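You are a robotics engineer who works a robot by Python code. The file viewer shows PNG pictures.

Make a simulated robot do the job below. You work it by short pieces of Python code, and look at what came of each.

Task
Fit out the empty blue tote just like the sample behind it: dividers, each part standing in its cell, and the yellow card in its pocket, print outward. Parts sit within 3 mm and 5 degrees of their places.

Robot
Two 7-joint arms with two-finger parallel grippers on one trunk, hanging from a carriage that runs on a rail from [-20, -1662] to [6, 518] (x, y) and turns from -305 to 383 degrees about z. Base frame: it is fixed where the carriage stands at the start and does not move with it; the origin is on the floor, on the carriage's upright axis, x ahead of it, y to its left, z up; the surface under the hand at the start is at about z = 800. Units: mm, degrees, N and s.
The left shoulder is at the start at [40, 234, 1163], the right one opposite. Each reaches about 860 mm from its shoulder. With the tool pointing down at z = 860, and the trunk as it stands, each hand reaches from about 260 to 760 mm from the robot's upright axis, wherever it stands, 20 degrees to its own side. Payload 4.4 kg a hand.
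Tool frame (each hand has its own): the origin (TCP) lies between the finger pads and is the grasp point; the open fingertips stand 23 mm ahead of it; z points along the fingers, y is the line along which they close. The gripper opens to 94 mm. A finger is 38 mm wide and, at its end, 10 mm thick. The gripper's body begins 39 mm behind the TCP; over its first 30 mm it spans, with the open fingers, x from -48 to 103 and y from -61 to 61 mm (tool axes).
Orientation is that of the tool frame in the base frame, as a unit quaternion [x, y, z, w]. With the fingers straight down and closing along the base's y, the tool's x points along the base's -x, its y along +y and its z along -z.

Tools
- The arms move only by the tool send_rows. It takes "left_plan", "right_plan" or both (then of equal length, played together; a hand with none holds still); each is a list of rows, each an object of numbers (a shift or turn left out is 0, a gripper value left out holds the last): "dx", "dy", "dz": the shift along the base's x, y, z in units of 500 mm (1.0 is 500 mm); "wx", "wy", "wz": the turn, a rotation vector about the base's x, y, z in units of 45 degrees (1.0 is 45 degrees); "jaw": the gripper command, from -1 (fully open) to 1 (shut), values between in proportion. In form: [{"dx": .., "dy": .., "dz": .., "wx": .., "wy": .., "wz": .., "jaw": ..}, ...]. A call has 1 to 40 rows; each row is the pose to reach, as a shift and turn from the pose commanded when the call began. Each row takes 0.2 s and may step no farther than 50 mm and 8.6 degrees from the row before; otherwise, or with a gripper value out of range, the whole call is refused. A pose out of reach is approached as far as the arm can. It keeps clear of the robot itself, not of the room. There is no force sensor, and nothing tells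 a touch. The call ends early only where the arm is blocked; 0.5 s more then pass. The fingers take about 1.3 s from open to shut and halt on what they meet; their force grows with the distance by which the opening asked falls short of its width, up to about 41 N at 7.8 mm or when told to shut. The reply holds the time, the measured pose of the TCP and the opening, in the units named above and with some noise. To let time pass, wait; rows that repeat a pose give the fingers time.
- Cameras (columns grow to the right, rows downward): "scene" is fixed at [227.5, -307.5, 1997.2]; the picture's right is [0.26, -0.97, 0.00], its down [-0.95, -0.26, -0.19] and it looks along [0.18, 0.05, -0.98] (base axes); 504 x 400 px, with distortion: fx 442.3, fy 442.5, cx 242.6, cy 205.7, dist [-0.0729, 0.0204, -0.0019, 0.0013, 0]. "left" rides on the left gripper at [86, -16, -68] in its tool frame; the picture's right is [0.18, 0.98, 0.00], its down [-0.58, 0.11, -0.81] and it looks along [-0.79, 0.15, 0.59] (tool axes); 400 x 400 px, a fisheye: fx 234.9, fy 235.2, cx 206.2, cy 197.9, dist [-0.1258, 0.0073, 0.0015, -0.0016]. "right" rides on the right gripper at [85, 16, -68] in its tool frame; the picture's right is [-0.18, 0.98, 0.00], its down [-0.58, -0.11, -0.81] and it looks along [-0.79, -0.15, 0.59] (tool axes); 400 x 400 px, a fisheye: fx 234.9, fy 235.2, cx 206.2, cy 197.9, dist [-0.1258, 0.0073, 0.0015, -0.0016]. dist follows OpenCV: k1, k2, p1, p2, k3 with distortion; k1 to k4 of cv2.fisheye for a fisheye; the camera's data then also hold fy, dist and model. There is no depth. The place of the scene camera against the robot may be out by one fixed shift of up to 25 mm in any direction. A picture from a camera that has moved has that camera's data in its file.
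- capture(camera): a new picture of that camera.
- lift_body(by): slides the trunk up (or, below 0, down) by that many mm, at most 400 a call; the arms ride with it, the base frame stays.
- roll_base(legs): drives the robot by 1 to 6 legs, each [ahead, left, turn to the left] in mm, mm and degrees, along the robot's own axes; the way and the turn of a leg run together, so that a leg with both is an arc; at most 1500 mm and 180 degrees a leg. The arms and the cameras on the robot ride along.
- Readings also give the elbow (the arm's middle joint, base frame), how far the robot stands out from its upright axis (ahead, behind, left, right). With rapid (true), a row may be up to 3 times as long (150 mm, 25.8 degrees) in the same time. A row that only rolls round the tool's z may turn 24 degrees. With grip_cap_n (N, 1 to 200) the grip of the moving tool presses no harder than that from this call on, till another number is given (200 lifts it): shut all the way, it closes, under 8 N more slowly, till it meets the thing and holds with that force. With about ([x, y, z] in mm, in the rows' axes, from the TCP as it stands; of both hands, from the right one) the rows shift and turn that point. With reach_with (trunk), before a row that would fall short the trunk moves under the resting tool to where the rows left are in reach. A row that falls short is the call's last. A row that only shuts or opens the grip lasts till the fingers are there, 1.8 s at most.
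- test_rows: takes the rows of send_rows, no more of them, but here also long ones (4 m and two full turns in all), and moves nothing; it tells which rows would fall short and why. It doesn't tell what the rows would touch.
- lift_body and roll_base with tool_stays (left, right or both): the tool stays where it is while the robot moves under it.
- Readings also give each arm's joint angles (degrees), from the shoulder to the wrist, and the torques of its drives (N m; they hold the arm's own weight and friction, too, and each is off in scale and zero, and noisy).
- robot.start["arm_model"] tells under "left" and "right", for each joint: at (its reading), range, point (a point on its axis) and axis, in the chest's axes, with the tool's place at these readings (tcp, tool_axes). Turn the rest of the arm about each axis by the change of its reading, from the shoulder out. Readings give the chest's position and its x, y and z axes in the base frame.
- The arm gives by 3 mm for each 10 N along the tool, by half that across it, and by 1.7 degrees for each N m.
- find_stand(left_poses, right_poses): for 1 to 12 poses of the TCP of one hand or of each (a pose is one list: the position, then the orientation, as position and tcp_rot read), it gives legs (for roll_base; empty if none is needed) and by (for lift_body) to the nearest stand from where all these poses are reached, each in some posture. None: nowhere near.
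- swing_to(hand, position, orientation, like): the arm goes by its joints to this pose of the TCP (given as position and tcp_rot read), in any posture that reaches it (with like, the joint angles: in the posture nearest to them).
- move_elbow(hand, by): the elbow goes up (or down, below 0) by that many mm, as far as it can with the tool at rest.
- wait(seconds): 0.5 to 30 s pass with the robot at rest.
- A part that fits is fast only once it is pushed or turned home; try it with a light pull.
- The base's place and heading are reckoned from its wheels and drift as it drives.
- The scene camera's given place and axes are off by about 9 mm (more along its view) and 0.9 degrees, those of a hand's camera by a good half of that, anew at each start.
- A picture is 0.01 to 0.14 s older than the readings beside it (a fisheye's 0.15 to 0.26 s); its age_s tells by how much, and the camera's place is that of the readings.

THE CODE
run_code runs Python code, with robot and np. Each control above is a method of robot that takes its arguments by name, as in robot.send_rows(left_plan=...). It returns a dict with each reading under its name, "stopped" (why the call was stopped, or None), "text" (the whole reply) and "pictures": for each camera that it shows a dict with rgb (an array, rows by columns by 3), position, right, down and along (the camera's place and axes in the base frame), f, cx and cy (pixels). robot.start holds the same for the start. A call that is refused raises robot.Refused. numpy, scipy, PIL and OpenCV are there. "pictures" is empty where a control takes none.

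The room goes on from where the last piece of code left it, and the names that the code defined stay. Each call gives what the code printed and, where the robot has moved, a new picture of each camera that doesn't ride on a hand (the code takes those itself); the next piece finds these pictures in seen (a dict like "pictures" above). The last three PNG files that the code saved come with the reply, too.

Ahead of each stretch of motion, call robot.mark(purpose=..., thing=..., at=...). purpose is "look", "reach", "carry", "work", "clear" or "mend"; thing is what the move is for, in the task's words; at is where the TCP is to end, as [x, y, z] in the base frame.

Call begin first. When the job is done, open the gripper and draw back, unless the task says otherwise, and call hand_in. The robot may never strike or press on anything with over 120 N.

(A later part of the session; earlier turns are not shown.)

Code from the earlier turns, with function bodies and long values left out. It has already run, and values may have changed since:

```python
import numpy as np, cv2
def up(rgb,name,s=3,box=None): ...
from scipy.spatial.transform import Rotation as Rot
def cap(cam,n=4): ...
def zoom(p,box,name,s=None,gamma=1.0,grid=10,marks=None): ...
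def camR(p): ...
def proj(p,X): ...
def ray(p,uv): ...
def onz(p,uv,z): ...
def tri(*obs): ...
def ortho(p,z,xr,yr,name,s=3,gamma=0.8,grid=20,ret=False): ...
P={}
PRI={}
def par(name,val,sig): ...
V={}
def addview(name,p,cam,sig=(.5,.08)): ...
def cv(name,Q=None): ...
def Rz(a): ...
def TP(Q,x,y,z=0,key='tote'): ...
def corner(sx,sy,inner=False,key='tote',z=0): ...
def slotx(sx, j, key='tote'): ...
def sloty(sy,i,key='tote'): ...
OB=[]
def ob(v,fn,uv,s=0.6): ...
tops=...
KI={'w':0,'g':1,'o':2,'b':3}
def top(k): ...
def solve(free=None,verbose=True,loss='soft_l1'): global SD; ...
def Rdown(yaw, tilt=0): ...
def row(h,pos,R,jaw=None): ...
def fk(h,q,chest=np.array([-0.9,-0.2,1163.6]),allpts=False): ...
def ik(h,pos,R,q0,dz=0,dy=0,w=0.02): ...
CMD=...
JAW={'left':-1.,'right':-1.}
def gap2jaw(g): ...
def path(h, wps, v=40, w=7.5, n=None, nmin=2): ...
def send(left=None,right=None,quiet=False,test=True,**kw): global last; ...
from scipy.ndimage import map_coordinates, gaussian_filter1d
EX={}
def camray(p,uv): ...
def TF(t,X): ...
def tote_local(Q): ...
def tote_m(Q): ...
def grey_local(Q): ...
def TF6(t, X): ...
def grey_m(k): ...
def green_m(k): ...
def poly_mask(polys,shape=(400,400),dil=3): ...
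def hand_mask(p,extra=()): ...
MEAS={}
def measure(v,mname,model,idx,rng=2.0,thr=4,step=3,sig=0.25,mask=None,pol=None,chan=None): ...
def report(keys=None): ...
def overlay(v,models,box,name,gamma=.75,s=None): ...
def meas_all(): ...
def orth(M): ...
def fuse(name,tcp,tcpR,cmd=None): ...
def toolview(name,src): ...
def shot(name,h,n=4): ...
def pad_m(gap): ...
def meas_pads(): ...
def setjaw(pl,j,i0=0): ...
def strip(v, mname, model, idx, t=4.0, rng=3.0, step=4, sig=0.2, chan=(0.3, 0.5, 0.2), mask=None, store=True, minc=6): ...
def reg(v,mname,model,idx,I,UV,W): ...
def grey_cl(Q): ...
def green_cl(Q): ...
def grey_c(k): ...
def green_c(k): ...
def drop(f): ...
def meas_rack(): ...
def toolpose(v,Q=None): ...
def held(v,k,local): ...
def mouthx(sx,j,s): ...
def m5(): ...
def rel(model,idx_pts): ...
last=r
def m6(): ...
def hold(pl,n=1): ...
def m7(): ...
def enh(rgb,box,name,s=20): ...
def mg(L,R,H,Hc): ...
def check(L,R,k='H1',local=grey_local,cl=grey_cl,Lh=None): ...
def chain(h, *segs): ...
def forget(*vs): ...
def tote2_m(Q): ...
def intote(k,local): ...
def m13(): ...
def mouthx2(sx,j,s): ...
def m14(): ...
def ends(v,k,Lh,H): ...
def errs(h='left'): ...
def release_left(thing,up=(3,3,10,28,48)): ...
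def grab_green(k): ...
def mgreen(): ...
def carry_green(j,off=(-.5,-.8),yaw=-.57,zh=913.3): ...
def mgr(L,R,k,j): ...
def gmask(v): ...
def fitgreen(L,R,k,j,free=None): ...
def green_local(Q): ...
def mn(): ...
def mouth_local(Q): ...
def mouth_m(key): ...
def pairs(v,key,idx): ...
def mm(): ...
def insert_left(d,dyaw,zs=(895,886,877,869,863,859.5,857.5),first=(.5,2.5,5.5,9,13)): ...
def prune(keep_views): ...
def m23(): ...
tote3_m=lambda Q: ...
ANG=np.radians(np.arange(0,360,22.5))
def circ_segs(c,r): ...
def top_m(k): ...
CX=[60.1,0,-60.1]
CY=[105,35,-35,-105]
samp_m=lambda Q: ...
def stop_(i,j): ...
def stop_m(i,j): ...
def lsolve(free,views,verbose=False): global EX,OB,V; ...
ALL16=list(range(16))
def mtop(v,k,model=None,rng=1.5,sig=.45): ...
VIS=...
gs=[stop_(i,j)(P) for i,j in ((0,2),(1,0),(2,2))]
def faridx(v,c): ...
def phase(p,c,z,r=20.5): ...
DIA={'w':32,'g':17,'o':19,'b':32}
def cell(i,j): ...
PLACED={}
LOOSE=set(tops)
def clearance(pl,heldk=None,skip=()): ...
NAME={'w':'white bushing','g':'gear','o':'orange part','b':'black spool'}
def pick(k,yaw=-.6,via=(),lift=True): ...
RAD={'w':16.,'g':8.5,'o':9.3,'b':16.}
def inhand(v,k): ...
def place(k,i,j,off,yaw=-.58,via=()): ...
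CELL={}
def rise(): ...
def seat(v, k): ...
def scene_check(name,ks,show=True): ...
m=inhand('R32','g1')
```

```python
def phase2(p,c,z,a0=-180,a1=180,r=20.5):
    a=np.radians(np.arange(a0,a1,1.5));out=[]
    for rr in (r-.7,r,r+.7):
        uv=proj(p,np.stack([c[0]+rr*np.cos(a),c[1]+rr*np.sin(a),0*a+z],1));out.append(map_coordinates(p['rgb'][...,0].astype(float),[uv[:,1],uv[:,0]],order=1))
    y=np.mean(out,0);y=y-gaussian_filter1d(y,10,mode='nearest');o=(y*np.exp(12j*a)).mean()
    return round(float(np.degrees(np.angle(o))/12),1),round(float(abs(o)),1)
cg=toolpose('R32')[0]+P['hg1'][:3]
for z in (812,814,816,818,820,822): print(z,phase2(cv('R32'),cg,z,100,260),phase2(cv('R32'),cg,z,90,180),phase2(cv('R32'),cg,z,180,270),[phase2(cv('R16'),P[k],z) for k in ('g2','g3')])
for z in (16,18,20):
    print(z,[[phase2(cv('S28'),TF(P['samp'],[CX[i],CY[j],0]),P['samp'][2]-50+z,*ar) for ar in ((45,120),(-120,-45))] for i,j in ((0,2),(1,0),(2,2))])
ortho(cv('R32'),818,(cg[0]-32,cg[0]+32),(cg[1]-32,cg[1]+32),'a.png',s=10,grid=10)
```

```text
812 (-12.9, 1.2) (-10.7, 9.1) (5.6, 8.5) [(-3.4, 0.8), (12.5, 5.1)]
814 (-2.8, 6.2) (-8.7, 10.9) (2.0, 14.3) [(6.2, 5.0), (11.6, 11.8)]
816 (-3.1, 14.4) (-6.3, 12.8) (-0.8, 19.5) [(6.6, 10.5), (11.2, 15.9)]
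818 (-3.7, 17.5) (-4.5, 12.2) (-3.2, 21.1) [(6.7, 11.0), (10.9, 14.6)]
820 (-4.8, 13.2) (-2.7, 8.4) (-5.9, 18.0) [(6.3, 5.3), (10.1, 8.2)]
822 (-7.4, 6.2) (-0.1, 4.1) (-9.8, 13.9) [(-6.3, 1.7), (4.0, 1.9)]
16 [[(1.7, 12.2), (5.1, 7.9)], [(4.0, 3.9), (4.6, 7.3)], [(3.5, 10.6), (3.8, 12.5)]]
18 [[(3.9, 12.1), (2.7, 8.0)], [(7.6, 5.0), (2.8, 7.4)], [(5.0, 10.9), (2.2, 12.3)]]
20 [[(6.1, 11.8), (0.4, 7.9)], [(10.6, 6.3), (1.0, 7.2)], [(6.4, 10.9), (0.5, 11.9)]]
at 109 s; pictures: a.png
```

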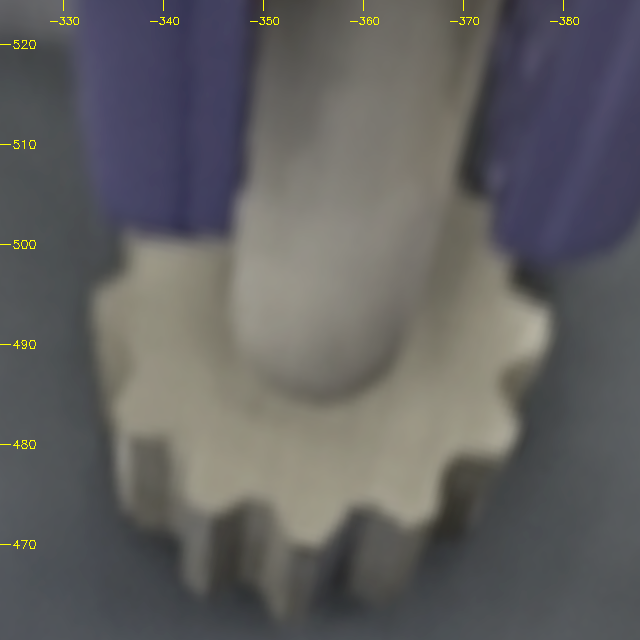

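```python
BIAS=np.array([0.,.4])
def place(k,i,j,off,yaw=-.58,via=()):
    c=CMD['right'][0].copy();Rc=CMD['right'][1];Rt_=Rdown(yaw);off=np.array([.6*off[0],0,0])
    t=np.r_[cell(i,j)-(Rt_*Rc.inv()).apply(off)[:2]-BIAS,878.8]
    robot.mark(purpose='carry',thing=NAME[k[0]],at=list(t))
    pts=[np.array(v,float) for v in via];first=pts[0] if pts else t;lastp=pts[-1] if pts else c
    u0=(first-c)[:2];d0=np.linalg.norm(u0);u0/=d0;u1=(t-lastp)[:2];u1/=np.linalg.norm(u1)
    w=(Rt_*Rc.inv()).as_rotvec();Rm=lambda f:Rot.from_rotvec(w*f)*Rc
    wp=[(c+[0,0,40],Rc,None),(np.r_[c[:2]+u0*min(28,d0*.25),966],Rm(.15),None)]+[(p,Rm(.55),None) for p in pts]+[(np.r_[t[:2]-u1*min(25,d0*.25),971],Rt_,None),(np.r_[t[:2],958],Rt_,None)]
    pl=chain('right',lambda:path('right',wp,v=38),[(np.r_[t[:2],z],Rt_,1.) for z in (946,926,905,890,881.5,878.8)])
    cl=clearance(pl,k);print('clear',cl,len(pl));assert cl[0]>3
    send(right=pl)
    e,er=errs('right')
    if e[2]>4 or np.abs(er).max()>1: print('NOT SEATED');return False
    robot.mark(purpose='clear',thing=NAME[k[0]],at=[t[0],t[1],905])
    J=gap2jaw(DIA[k[0]]+(6.5 if DIA[k[0]]>25 else 10))
    send(right=[(t,Rt_,J),(t+[0,0,8],Rt_,J),(t+[0,0,26],Rt_,J)],quiet=True);PLACED[k]=cell(i,j);CELL[k]=(i,j);return True
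assert place('g1',0,2,P['hg1'],yaw=3.7)
pick('b1',via=[(500,-440,928)])
shot('R33','right');m=inhand('R33','b1');overlay('R33',[m],(130,60,300,230),'a.png')
scene_check('S33',list(PLACED));print(phase2(cv('S33'),cell(0,2)+P['qg1'][:2],821.5))
```

```text
clear (19.8, 'plinth', 0) 13
right cmd [ 387.76 -271.36  878.8 ] err [-0.46  0.26  1.3 ] [ 0.   -0.11 -0.26] gap 17.0 q [15.0, 24.3, -45.9, 100.8, 27.5, -93.4, 42.5] tq [10.97, 0.73, 3.31, 5.99, -0.11, 0.15, 0.04] t 111.5
clear (9.3, 'sample', 12) 14
right cmd [ 628.   -457.34  875.  ] err [-1.5   0.64 -0.7 ] [0.   0.11 0.03] gap 32.5 q [47.3, 17.3, -36.8, 32.7, 39.0, -73.1, 4.1] tq [22.08, 3.12, 2.61, 5.52, -0.01, -0.06, 0.02] t 117.9
in hand [ 0.75  0.21 -2.71 15.87] res 0.43 16
a.png origin 130 60 scale 7
w1 (0, 1) off [-0.98  0.61] r 16.2 n 16
g1 (0, 2) off [ 0.77 -0.37] r 8.8 n 16
c.png origin 150 185 scale 8
(3.6, 11.7)
at 118 s; pictures: scene, a.png, c.png
```

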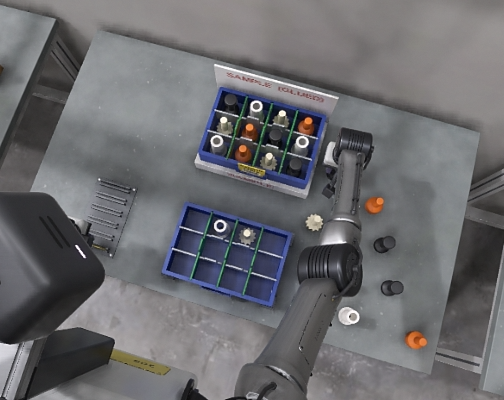

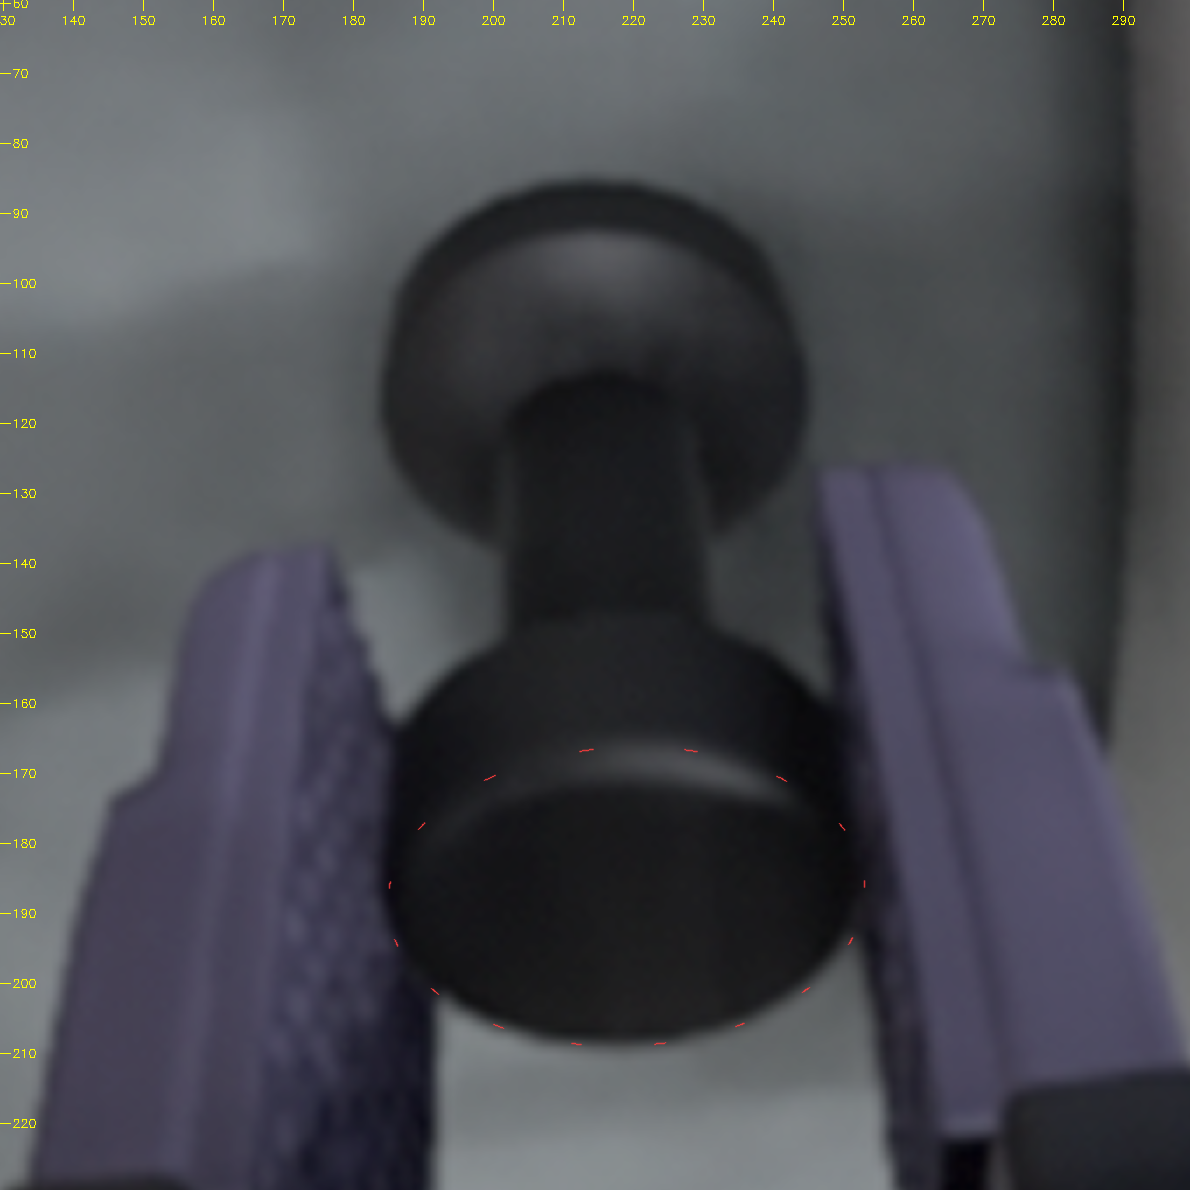

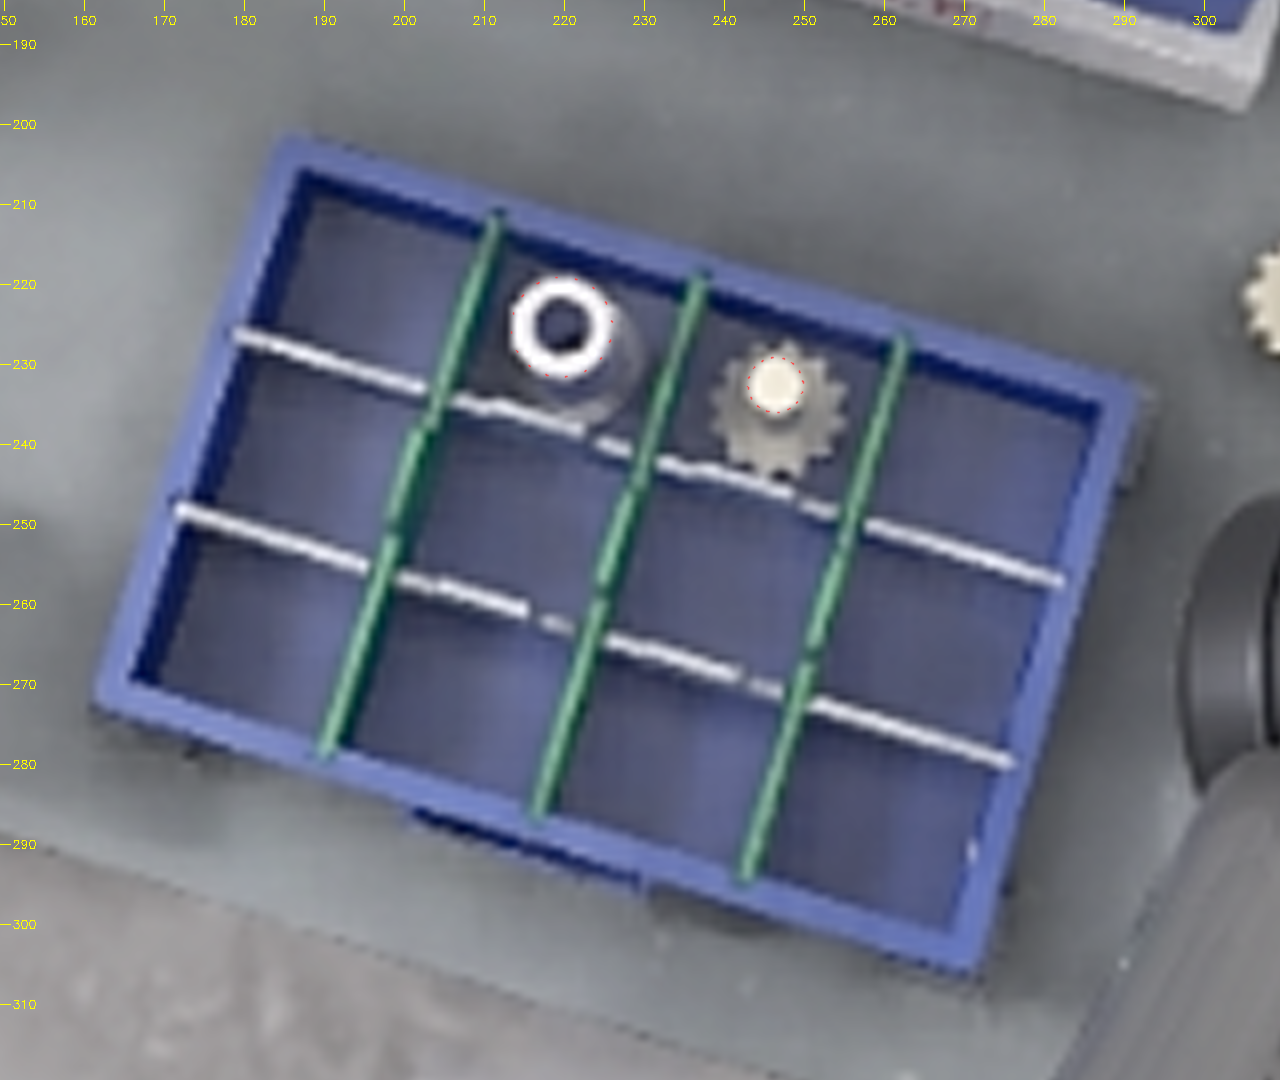

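```python
DIA['b']=33;BIAS=np.array([0.,.15])
def pick(k,yaw=-.6,via=()):
    g=np.r_[P[k],875.];Rg=Rdown(yaw);J=gap2jaw(DIA[k[0]]+22);c=CMD['right'][0].copy();Rc=CMD['right'][1]
    robot.mark(purpose='reach',thing=NAME[k[0]],at=list(g))
    pts=[np.array(v,float) for v in via];first=pts[0] if pts else g;lastp=pts[-1] if pts else c
    u0=(first-c)[:2];u0/=np.linalg.norm(u0);u1=(g-lastp)[:2];u1/=np.linalg.norm(u1)
    w=(Rg*Rc.inv()).as_rotvec();Rm=lambda f:Rot.from_rotvec(w*f)*Rc
    wp=[(np.r_[c[:2]+u0*22,max(c[2],922)],Rm(.15),J)]+[(p,Rm(.55),J) for p in pts]+[(np.r_[g[:2]-u1*22,922],Rg,J),(np.r_[g[:2],905],Rg,J)]
    pl=chain('right',lambda:path('right',wp,v=42),[(np.r_[g[:2],z],Rg,J) for z in (892,881,876,875)])
    cl=clearance(pl,None,skip=(k,));print('clear',cl,len(pl));assert cl[0]>4
    send(right=pl+[(g,Rg,1.)],grip_cap_n=22);LOOSE.discard(k)
    assert abs(last['right_finger_gap']-DIA[k[0]])<3
assert place('b1',0,0,P['hb1'],via=[(498,-415,972)])
pick('o2')
shot('R34','right');m=inhand('R34','o2');overlay('R34',[m],(130,60,300,230),'a.png')
scene_check('S34',list(PLACED))
```

```text
clear (15.7, 'w1', 12) 21
right cmd [ 388.77 -131.11  878.8 ] err [-1.97  1.11  0.1 ] [0.   0.11 0.01] gap 32.5 q [20.4, 7.8, -54.3, 89.9, 21.2, -95.7, 54.5] tq [12.99, -5.29, 2.67, 6.91, -0.04, -0.07, 0.06] t 122.3
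clear (19.1, 'sample', 7) 17
right cmd [ 563.98 -579.43  875.  ] err [ 0.52 -0.17 -0.1 ] [ 0.11 -0.    0.14] gap 19.3 q [37.1, 33.0, -33.8, 48.3, 46.2, -75.4, -0.4] tq [18.91, 7.74, 4.17, 4.96, -0.07, -0.04, 0.04] t 128.6
in hand [ 1.87  0.01 -3.18  9.81] res 0.28 15
a.png origin 130 60 scale 7
w1 (0, 1) off [-1.01  0.66] r 16.2 n 16
g1 (0, 2) off [ 0.74 -0.38] r 8.8 n 16
b1 (0, 0) off [-0.02  0.17] r 15.5 n 16
c.png origin 150 185 scale 8
at 129 s; pictures: scene, a.png, c.png
```

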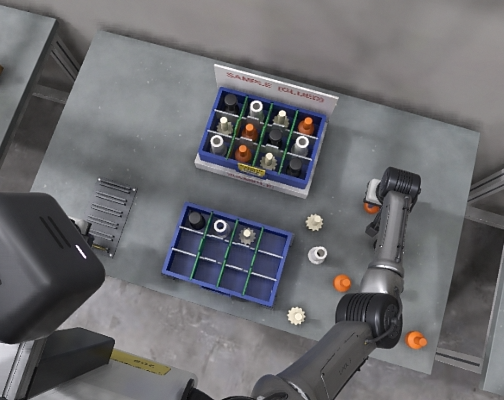

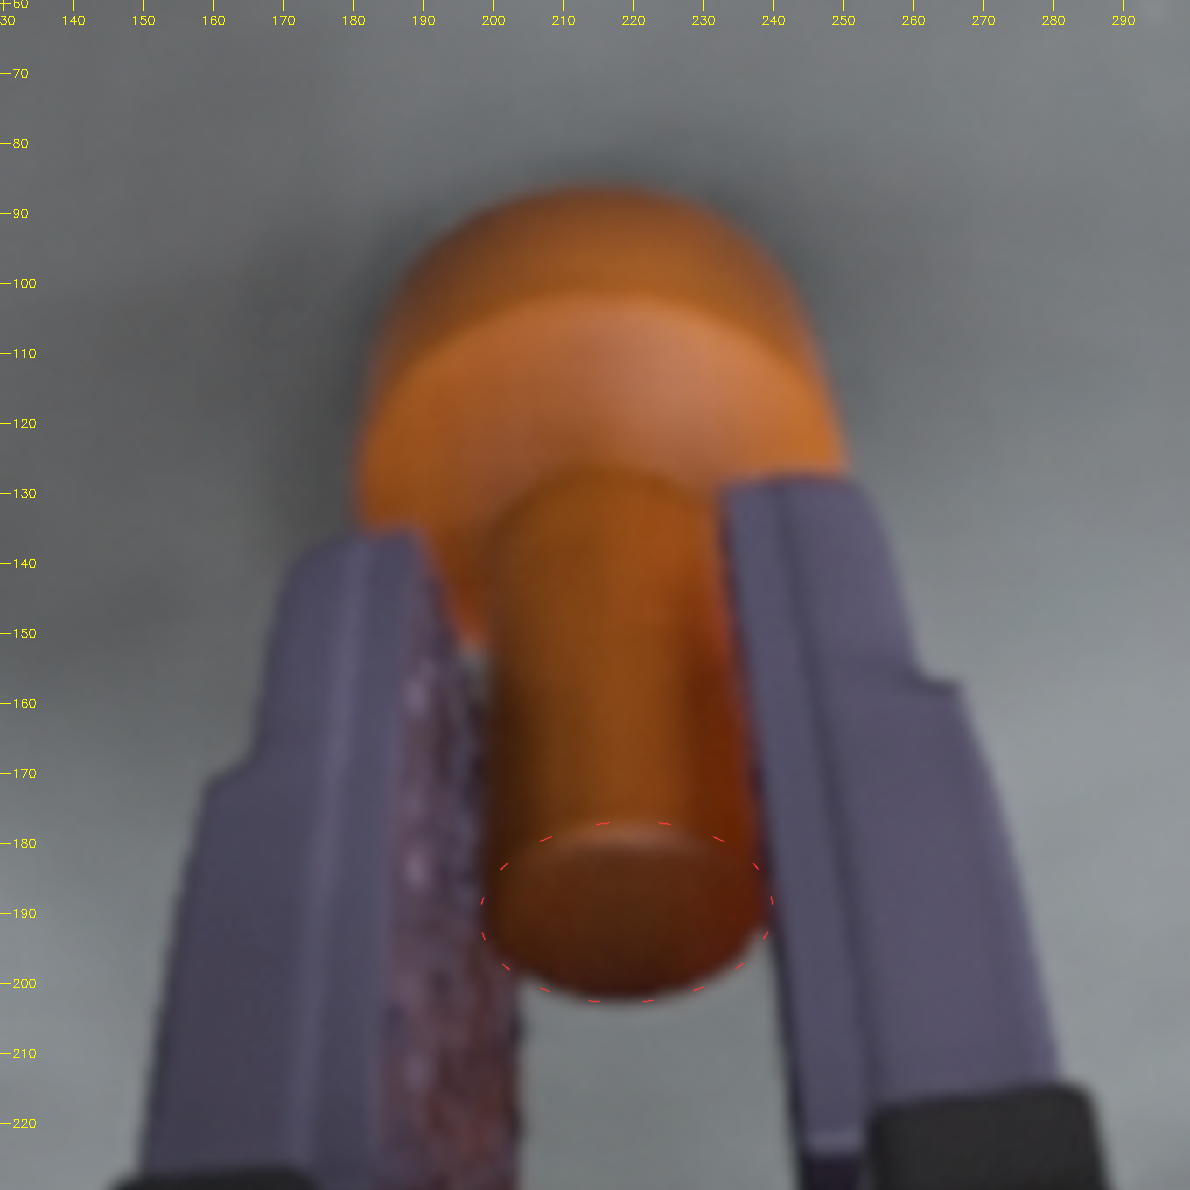

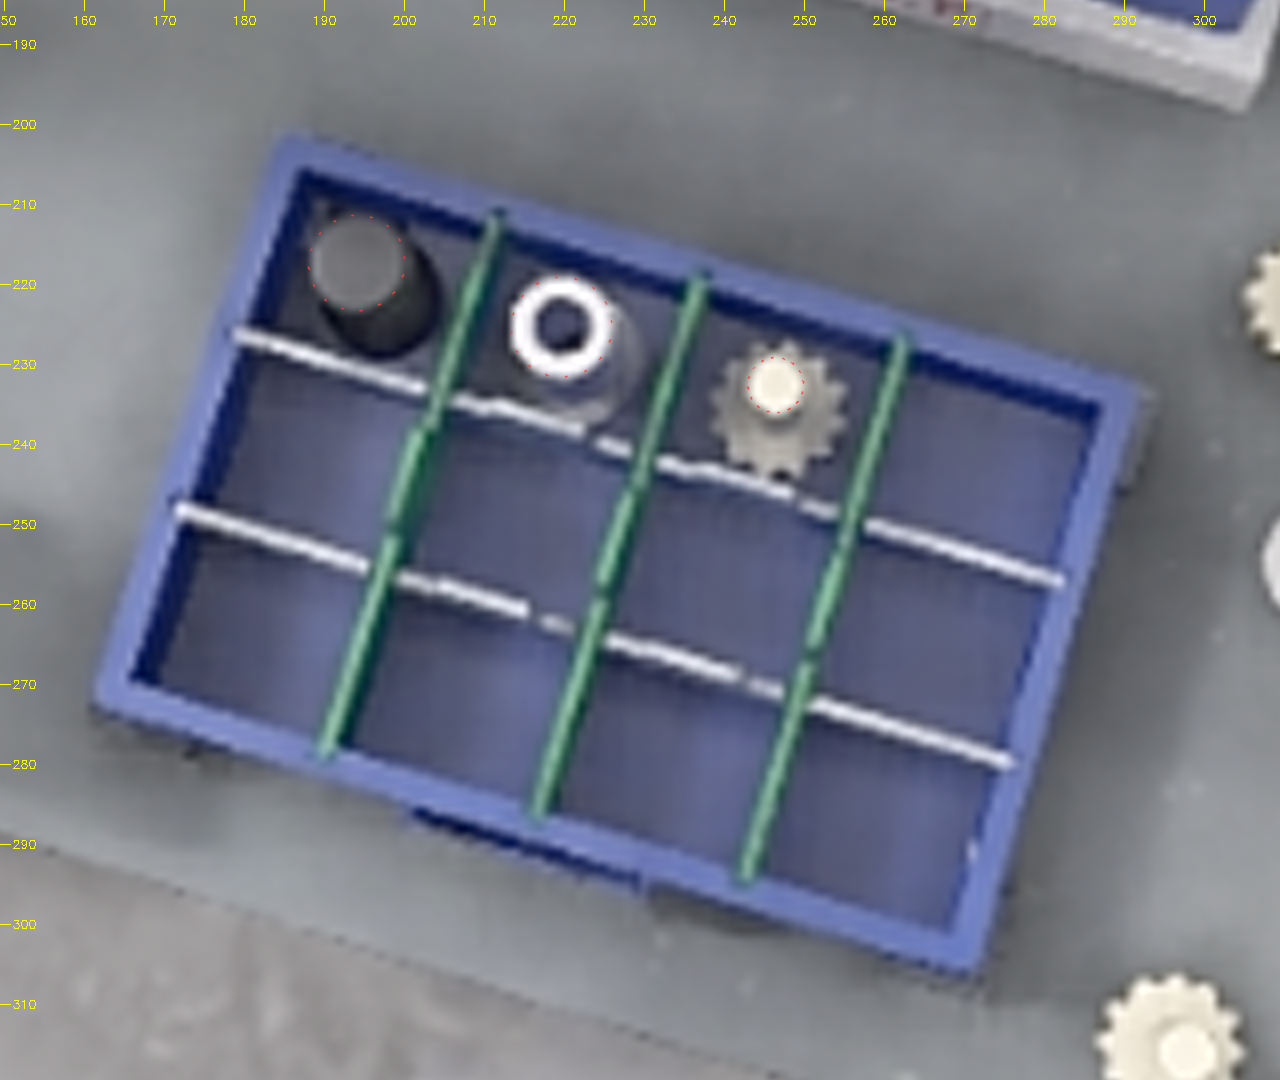

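```python
DIA['o']=19.5;RAD['o']=9.8;RAD['g']=8.8
NS=[35]
def look(k):
    NS[0]+=1;v='R%d'%NS[0];shot(v,'right');m=inhand(v,k);overlay(v,[m],(130,60,300,230),'a.png',s=4)
    assert abs(P['h'+k][0])<3.5 and abs(P['h'+k][1])<1
    return v
assert place('o2',0,3,P['ho2'])
pick('g2',yaw=2.5);v=look('g2');ph=phase2(cv(v),toolpose(v)[0]+P['hg2'][:3],817.5,100,260);print(ph)
assert abs(ph[0]-6.5)<3
assert place('g2',1,0,P['hg2'],yaw=2.5+3.5-ph[0])
pick('o1');look('o1')
scene_check('S%d'%NS[0],list(PLACED))
```

```text
clear (22.5, 'g2', 4) 17
right cmd [ 385.96 -341.1   878.8 ] err [-0.06 -0.6   0.  ] [ 0.11 -0.    0.12] gap 19.3 q [12.9, 32.9, -42.6, 103.0, 32.9, -89.6, 43.0] tq [10.63, 4.14, 3.98, 5.43, -0.2, 0.12, 0.04] t 132.2
clear (20.3, 'o2', 0) 9
right cmd [ 474.58 -435.39  875.  ] err [-1.08  1.19  0.7 ] [-0.23  0.11  0.25] gap 17.1 q [21.9, 35.2, -38.7, 84.8, 40.8, -83.7, 24.6] tq [14.35, 6.49, 5.44, 5.86, -0.04, 0.01, 0.03] t 137.3
in hand [ 1.24 -0.15 -3.33  8.99] res 0.16 15
a.png origin 130 60 scale 4
(6.8, 14.0)
clear (15.8, 'b1', 9) 18
right cmd [ 328.38 -130.46  878.8 ] err [-1.08 -0.94  0.8 ] [0.23 0.11 0.46] gap 16.7 q [16.3, 11.4, -59.5, 99.0, 20.0, -97.2, 61.1] tq [9.62, -4.08, 2.13, 7.47, -0.02, 0.08, 0.09] t 141.2
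clear (18.8, 'g2', 0) 16
right cmd [ 338.25 -545.15  875.  ] err [-0.85  0.75  0.3 ] [-0.11  0.    0.26] gap 19.2 q [0.7, 58.2, -34.4, 101.8, 49.0, -69.3, 30.3] tq [7.59, 13.02, 6.13, 4.25, 0.05, 0.04, 0.01] t 147.7
in hand [-0.59 -0.17 -3.01  9.56] res 0.23 15
a.png origin 130 60 scale 4
w1 (0, 1) off [-0.99  0.62] r 16.2 n 16
g1 (0, 2) off [ 0.71 -0.39] r 8.8 n 16
b1 (0, 0) off [-0.03  0.19] r 15.6 n 16
o2 (0, 3) off [0.85 1.31] r 9.4 n 16
g2 (1, 0) off [ 0.39 -0.3 ] r 8.9 n 16
c.png origin 150 185 scale 8
at 148 s; pictures: scene, a.png, c.png
```

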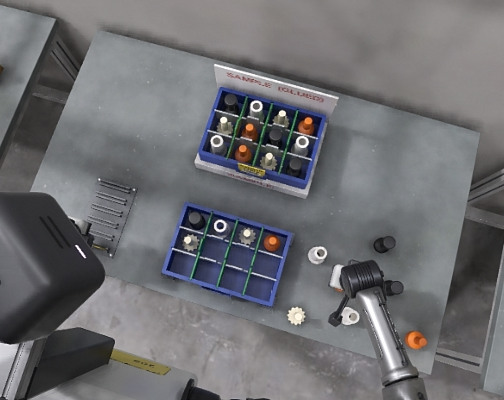

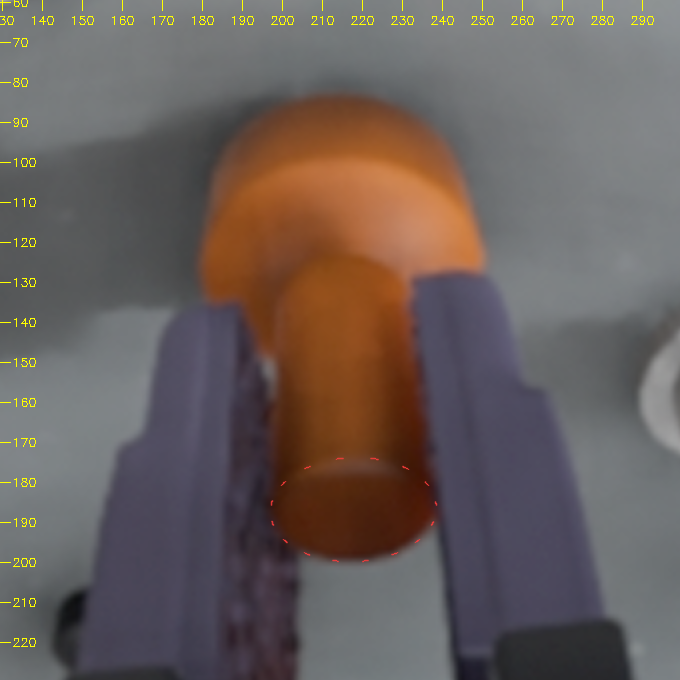

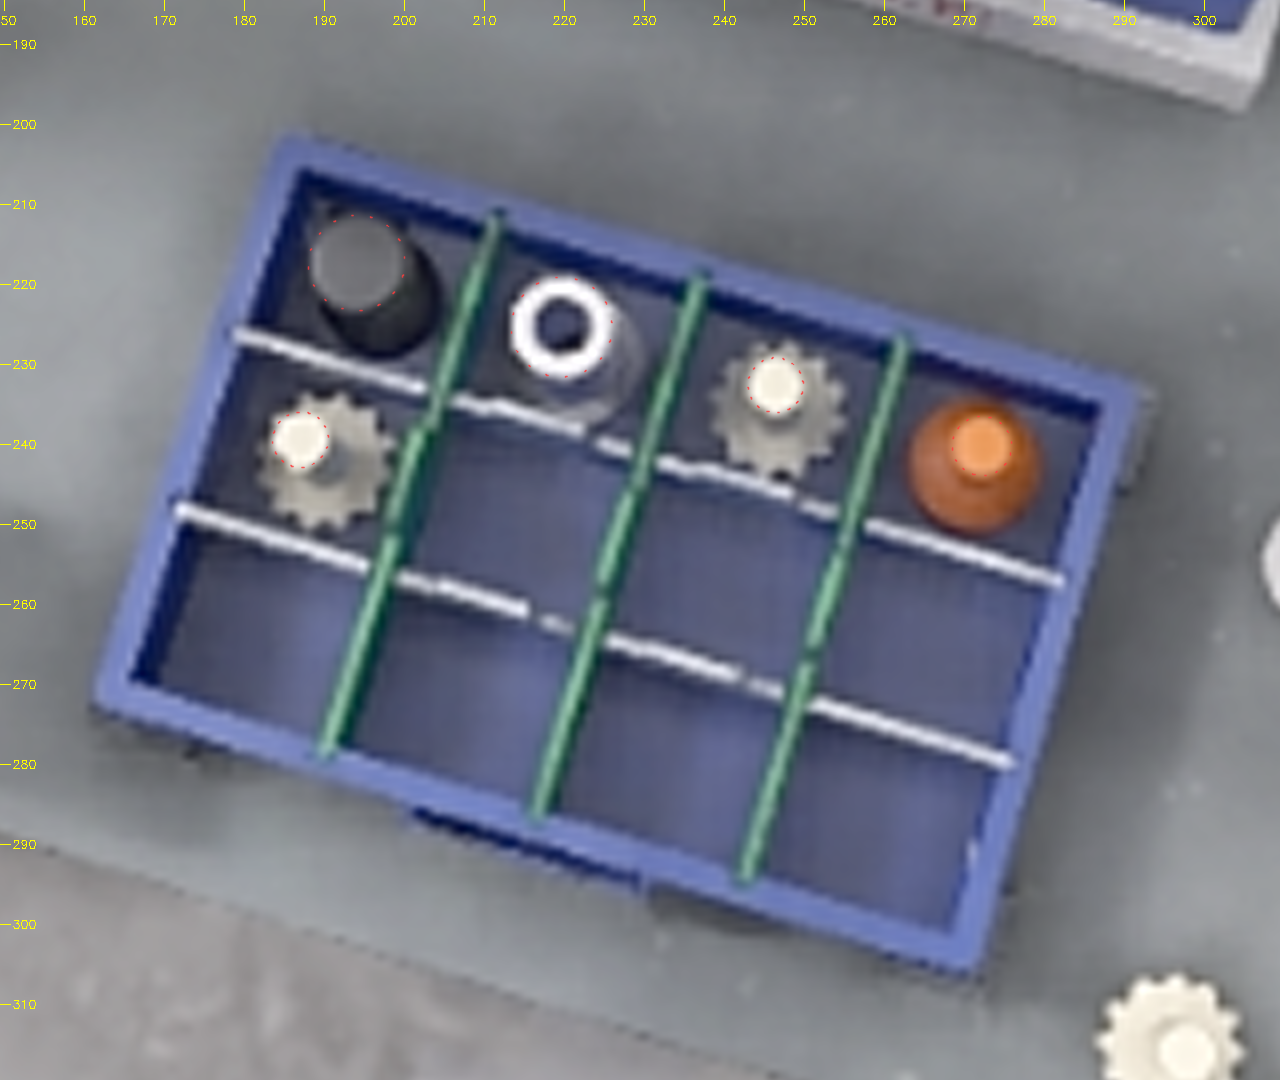

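```python
import inspect
BIAS=np.array([.2,.35])
_place=place
def place(k,i,j,off,yaw=-.58,via=()):
    c=CMD['right'][0].copy();Rc=CMD['right'][1];Rt_=Rdown(yaw);off=np.array([.75*off[0],0,0])
    t=np.r_[cell(i,j)-(Rt_*Rc.inv()).apply(off)[:2]-BIAS,878.4]
    robot.mark(purpose='carry',thing=NAME[k[0]],at=list(t))
    pts=[np.array(v,float) for v in via];first=pts[0] if pts else t;lastp=pts[-1] if pts else c
    u0=(first-c)[:2];d0=np.linalg.norm(u0);u0/=d0;u1=(t-lastp)[:2];u1/=np.linalg.norm(u1)
    w=(Rt_*Rc.inv()).as_rotvec();Rm=lambda f:Rot.from_rotvec(w*f)*Rc
    wp=[(c+[0,0,40],Rc,None),(np.r_[c[:2]+u0*min(28,d0*.25),966],Rm(.15),None)]+[(p,Rm(.55),None) for p in pts]+[(np.r_[t[:2]-u1*min(25,d0*.25),971],Rt_,None),(np.r_[t[:2],958],Rt_,None)]
    pl=chain('right',lambda:path('right',wp,v=38),[(np.r_[t[:2],z],Rt_,1.) for z in (946,926,905,890,881.5,878.4)])
    cl=clearance(pl,k);print('clear',cl,len(pl));assert cl[0]>3
    send(right=pl)
    e,er=errs('right')
    if e[2]>4 or np.abs(er).max()>1: print('NOT SEATED');return False
    robot.mark(purpose='clear',thing=NAME[k[0]],at=[t[0],t[1],905])
    J=gap2jaw(DIA[k[0]]+(6. if DIA[k[0]]>25 else 10))
    send(right=[(t,Rt_,J),(t+[0,0,8],Rt_,J),(t+[0,0,26],Rt_,J)],quiet=True);PLACED[k]=cell(i,j);CELL[k]=(i,j);return True
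assert place('o1',1,1,P['ho1'])
pick('b2');look('b2')
assert place('b2',1,2,P['hb2'])
pick('w2');look('w2')
scene_check('S%d'%NS[0],list(PLACED))
```

```text
clear (18.4, 'o2', 7) 19
right cmd [ 328.65 -200.7   878.4 ] err [-0.05  1.5   1.9 ] [-0.11  0.    0.24] gap 19.2 q [15.6, 21.5, -58.3, 105.4, 24.5, -94.9, 60.0] tq [9.62, -1.15, 2.5, 5.52, -0.13, 0.08, 0.05] t 151.8
clear (19.5, 'o1', 0) 16
right cmd [ 466.46 -627.41  875.  ] err [-0.26  0.81 -0.1 ] [-0.   -0.11  0.26] gap 32.4 q [22.7, 49.6, -37.1, 70.2, 56.6, -71.7, 7.0] tq [13.61, 12.51, 6.22, 3.86, -0.03, -0.05, 0.05] t 158.4
in hand [-0.44 -0.02 -2.98 15.93] res 0.41 14
a.png origin 130 60 scale 4
clear (15.9, 'g1', 11) 20
right cmd [ 327.83 -270.69  878.4 ] err [-0.13  0.89  1.9 ] [-0.   -0.11  0.24] gap 32.4 q [13.7, 31.1, -55.1, 109.7, 28.6, -91.1, 57.0] tq [8.55, 2.45, 3.73, 5.69, -0.07, 0.27, 0.04] t 162.6
clear (18.5, 'b2', 0) 11
right cmd [ 392.38 -464.39  875.  ] err [-0.58 -0.11 -1.4 ] [-0.   -0.11  0.26] gap 29.3 q [14.3, 48.5, -44.2, 98.8, 45.2, -76.8, 36.2] tq [10.75, 9.71, 6.14, 4.89, -0.03, -0.04, 0.05] t 168.3
in hand [-0.28 -0.21 -2.18 15.68] res 0.24 15
a.png origin 130 60 scale 4
w1 (0, 1) off [-1.01  0.64] r 16.2 n 16
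g1 (0, 2) off [ 0.66 -0.39] r 8.8 n 16
b1 (0, 0) off [-0.04  0.19] r 15.6 n 16
o2 (0, 3) off [0.84 1.29] r 9.4 n 16
g2 (1, 0) off [ 0.34 -0.29] r 8.9 n 16
o1 (1, 1) off [-0.    0.28] r 9.5 n 16
b2 (1, 2) off [-0.48  0.11] r 15.5 n 16
c.png origin 150 185 scale 8
at 168 s; pictures: scene, a.png, c.png
```

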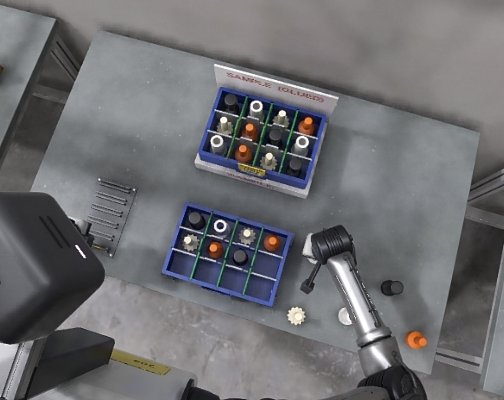

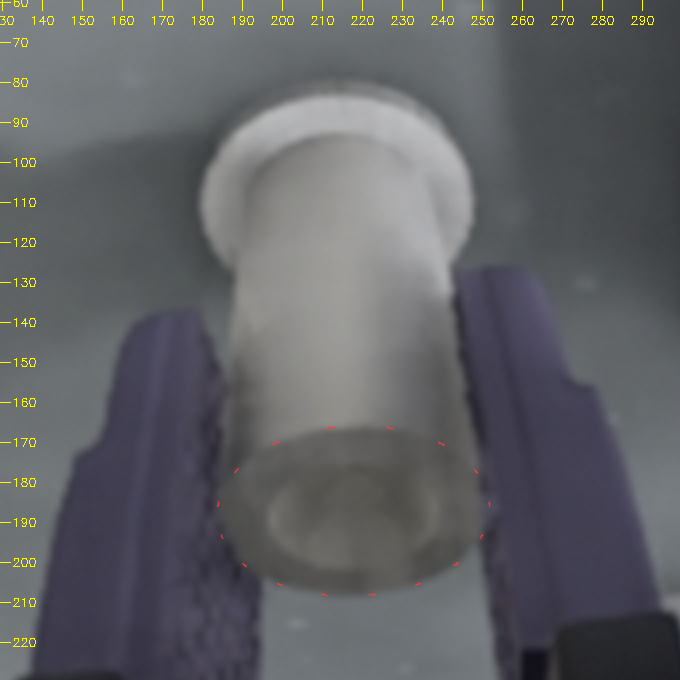

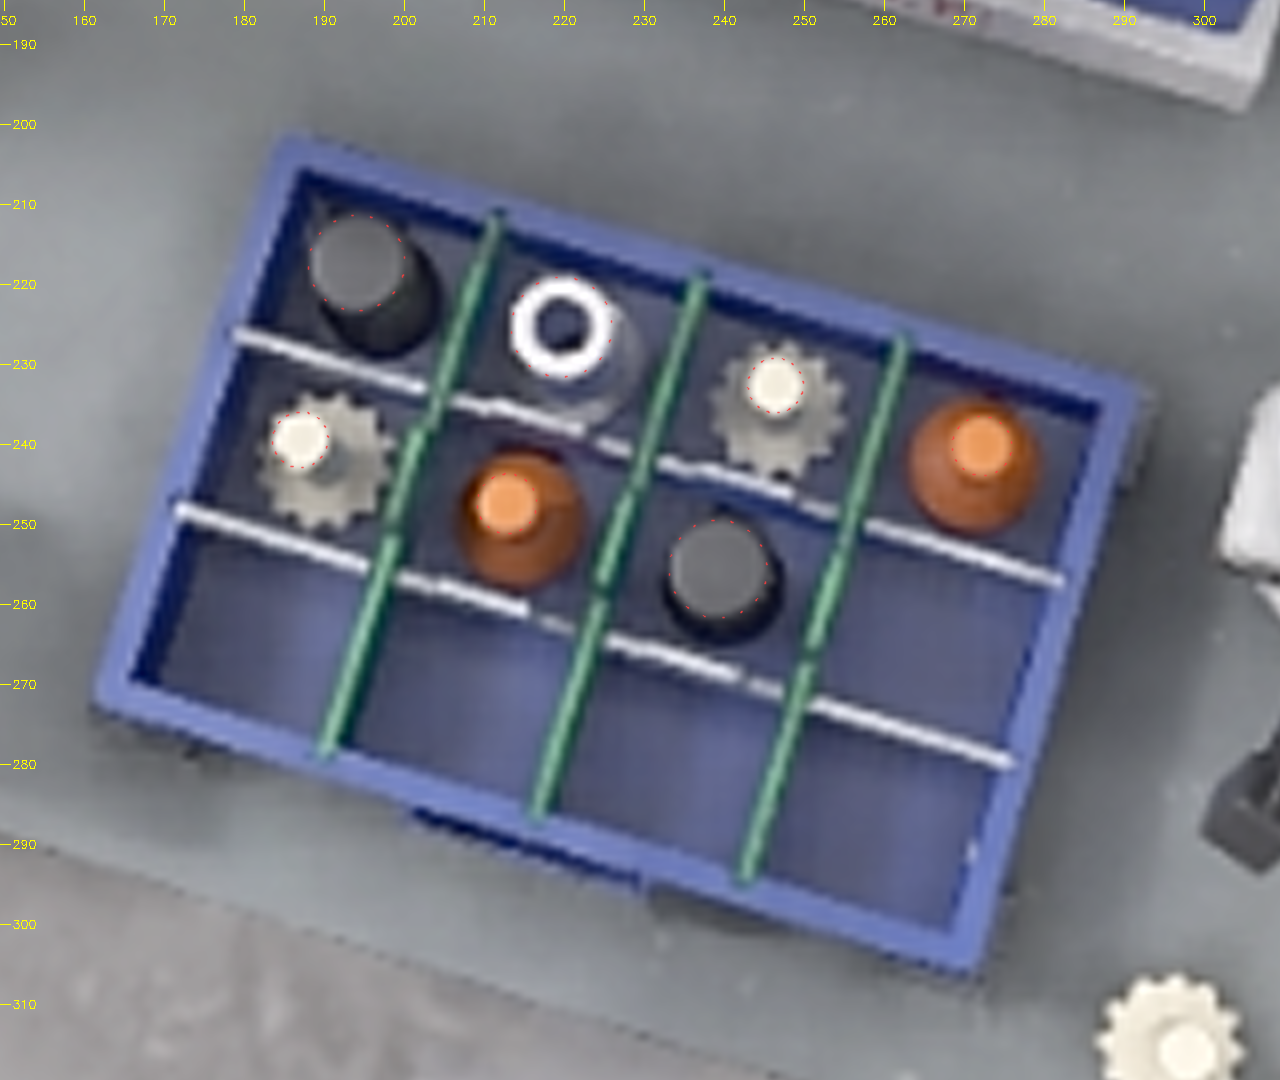

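```python
_pick=pick
def pick(k,**kw):
    try: _pick(k,**kw)
    except AssertionError:
        if k in LOOSE or not(-4<last['right_finger_gap']-DIA[k[0]]<2): raise
assert place('w2',1,3,P['hw2'])
pick('w3');look('w3')
assert place('w3',2,0,P['hw3'])
pick('o3');look('o3')
scene_check('S%d'%NS[0],list(PLACED))
```

```text
clear (15.9, 'o2', 4) 13
right cmd [ 327.   -340.69  878.4 ] err [-2.2   0.79  1.8 ] [-0.   -0.11  0.24] gap 29.3 q [11.7, 40.6, -52.1, 111.8, 33.6, -85.6, 53.5] tq [8.47, 5.16, 3.77, 4.77, -0.05, 0.28, 0.01] t 171.2
clear (18.6, 'w2', 0) 12
right cmd [ 260.64 -581.16  875.  ] err [ 1.06  0.66 -0.1 ] [ 0.11 -0.   -0.09] gap 31.0 q [-6.6, 72.2, -42.2, 107.8, 50.6, -53.6, 37.9] tq [5.47, 15.33, 5.33, 3.46, -0.04, -0.02, 0.09] t 176.9
in hand [-0.81 -0.1  -2.7  16.04] res 0.51 16
a.png origin 130 60 scale 4
clear (19.7, 'g2', 19) 21
right cmd [ 269.43 -130.09  878.4 ] err [-1.33 -0.21  0.6 ] [ 0.    0.   -0.11] gap 31.0 q [14.0, 14.7, -66.6, 106.1, 18.7, -97.8, 69.3] tq [7.81, -3.65, 1.95, 6.29, -0.18, 0.01, 0.09] t 181.4
clear (18.8, 'w3', 0) 21
right cmd [ 248.48 -761.73  875.  ] err [-0.78  0.53 -0.6 ] [ 0.11 -0.   -0.09] gap 19.3 q [-5.4, 80.3, -46.5, 82.6, 83.7, -37.6, 0.2] tq [5.19, 19.63, 4.88, -0.11, -0.08, -0.04, 0.08] t 188.9
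in hand [-1.93  0.05 -2.5   9.11] res 0.65 15
a.png origin 130 60 scale 4
w1 (0, 1) off [-0.99  0.64] r 16.2 n 16
g1 (0, 2) off [ 0.58 -0.43] r 8.8 n 16
b1 (0, 0) off [-0.06  0.18] r 15.5 n 16
o2 (0, 3) off [0.86 1.3 ] r 9.4 n 16
g2 (1, 0) off [ 0.46 -0.26] r 8.9 n 16
o1 (1, 1) off [0.06 0.28] r 9.5 n 16
b2 (1, 2) off [-0.47  0.06] r 15.5 n 16
w2 (1, 3) off [-0.28  0.38] r 16.3 n 16
w3 (2, 0) off [-1.28 -1.07] r 16.2 n 16
c.png origin 150 185 scale 8
at 189 s; pictures: scene, a.png, c.png
```

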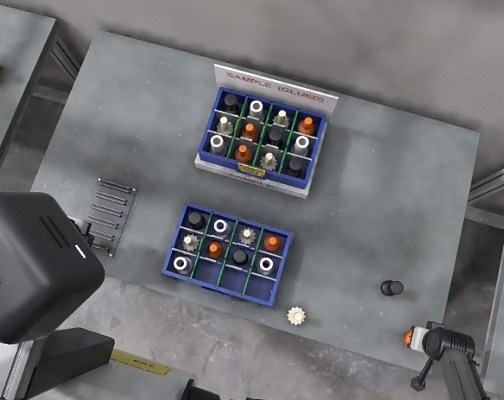

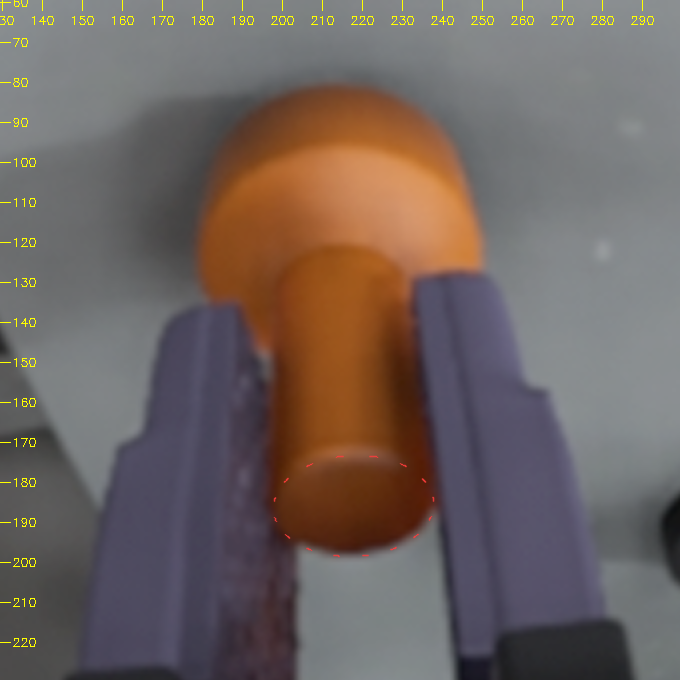

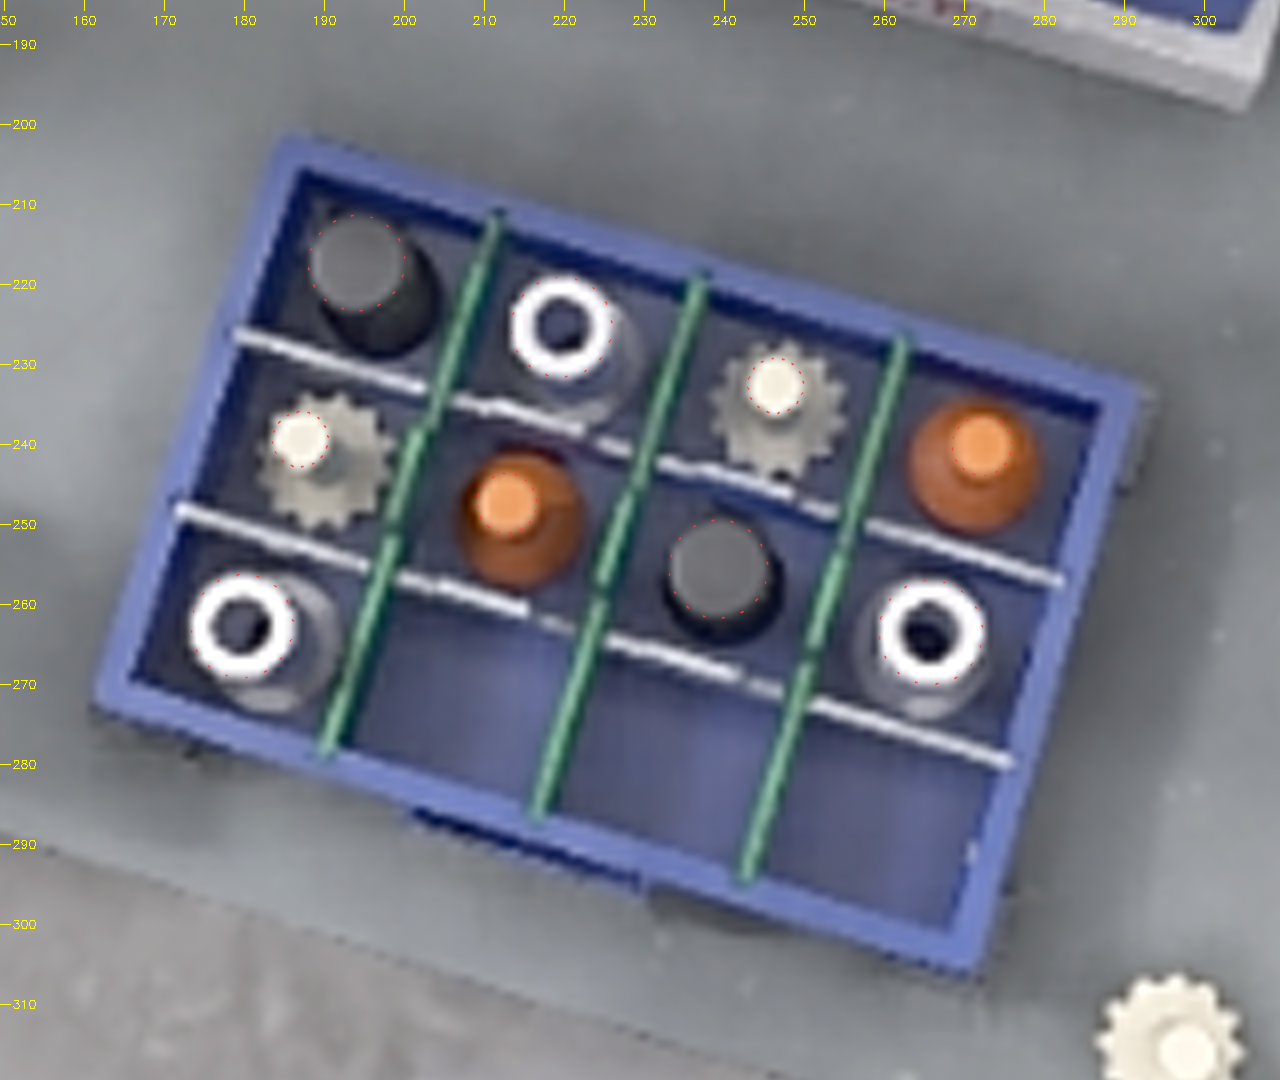

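```python
BIAS=np.array([-.3,0.])
assert place('o3',2,1,[-3.6,0])
pick('g3',yaw=7.4);v=look('g3');ph=phase2(cv(v),toolpose(v)[0]+P['hg3'][:3],817.5,100,260);print(ph)
assert abs(ph[0]-11.4)<3
BIAS=np.array([-.2,0.2])
assert place('g3',2,2,P['hg3'],yaw=7.4+3.5-ph[0])
pick('b3');look('b3')
scene_check('S%d'%NS[0],list(PLACED))
```

```text
clear (17.1, 'o1', 17) 24
right cmd [ 271.31 -199.73  878.4 ] err [-1.41  1.83  1.3 ] [ 0.11 -0.   -0.11] gap 19.3 q [13.2, 25.0, -64.7, 112.4, 22.4, -94.7, 67.8] tq [8.04, -0.2, 3.17, 6.16, -0.13, 0.17, 0.01] t 193.9
clear (18.9, 'o3', 0) 12
right cmd [ 224.26 -451.64  875.  ] err [ 0.44  0.44 -0.7 ] [ 0.24 -0.1   0.05] gap 17.6 q [1.9, 64.1, -58.0, 121.0, 33.7, -65.4, 51.7] tq [5.13, 11.53, 3.87, 5.43, -0.03, 0.02, 0.05] t 199.7
in hand [-0.79  0.29 -2.97  8.77] res 0.52 16
a.png origin 130 60 scale 4
(13.0, 17.0)
clear (19.3, 'b2', 7) 14
right cmd [ 268.38 -270.03  878.4 ] err [-0.98 -0.07  2.1 ] [0.   0.   0.15] gap 17.2 q [12.0, 35.9, -62.8, 117.0, 26.6, -89.3, 67.2] tq [6.48, 3.53, 2.99, 5.02, -0.17, 0.27, 0.02] t 202.8
clear (18.5, 'g3', 0) 16
right cmd [ 360.39 -671.03  875.  ] err [-0.89  0.93  0.5 ] [0.   0.   0.26] gap 32.7 q [12.4, 67.5, -47.2, 83.8, 67.7, -56.4, 12.9] tq [9.2, 16.47, 6.56, 2.15, -0.09, -0.02, 0.08] t 209.4
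in hand [-0.4  -0.01 -3.07 16.03] res 0.36 14
a.png origin 130 60 scale 4
w1 (0, 1) off [-0.98  0.68] r 16.2 n 16
g1 (0, 2) off [ 0.64 -0.41] r 8.8 n 16
b1 (0, 0) off [-0.04  0.19] r 15.6 n 16
o2 (0, 3) off [0.88 1.3 ] r 9.4 n 16
g2 (1, 0) off [ 0.44 -0.25] r 8.9 n 16
o1 (1, 1) off [0.07 0.29] r 9.5 n 16
b2 (1, 2) off [-0.48  0.07] r 15.5 n 16
w2 (1, 3) off [-0.27  0.39] r 16.3 n 16
w3 (2, 0) off [-1.27 -1.06] r 16.2 n 16
o3 (2, 1) off [0.44 0.62] r 9.4 n 16
g3 (2, 2) off [-0.23 -0.3 ] r 8.6 n 16
c.png origin 150 185 scale 8
at 209 s; pictures: scene, a.png, c.png
```

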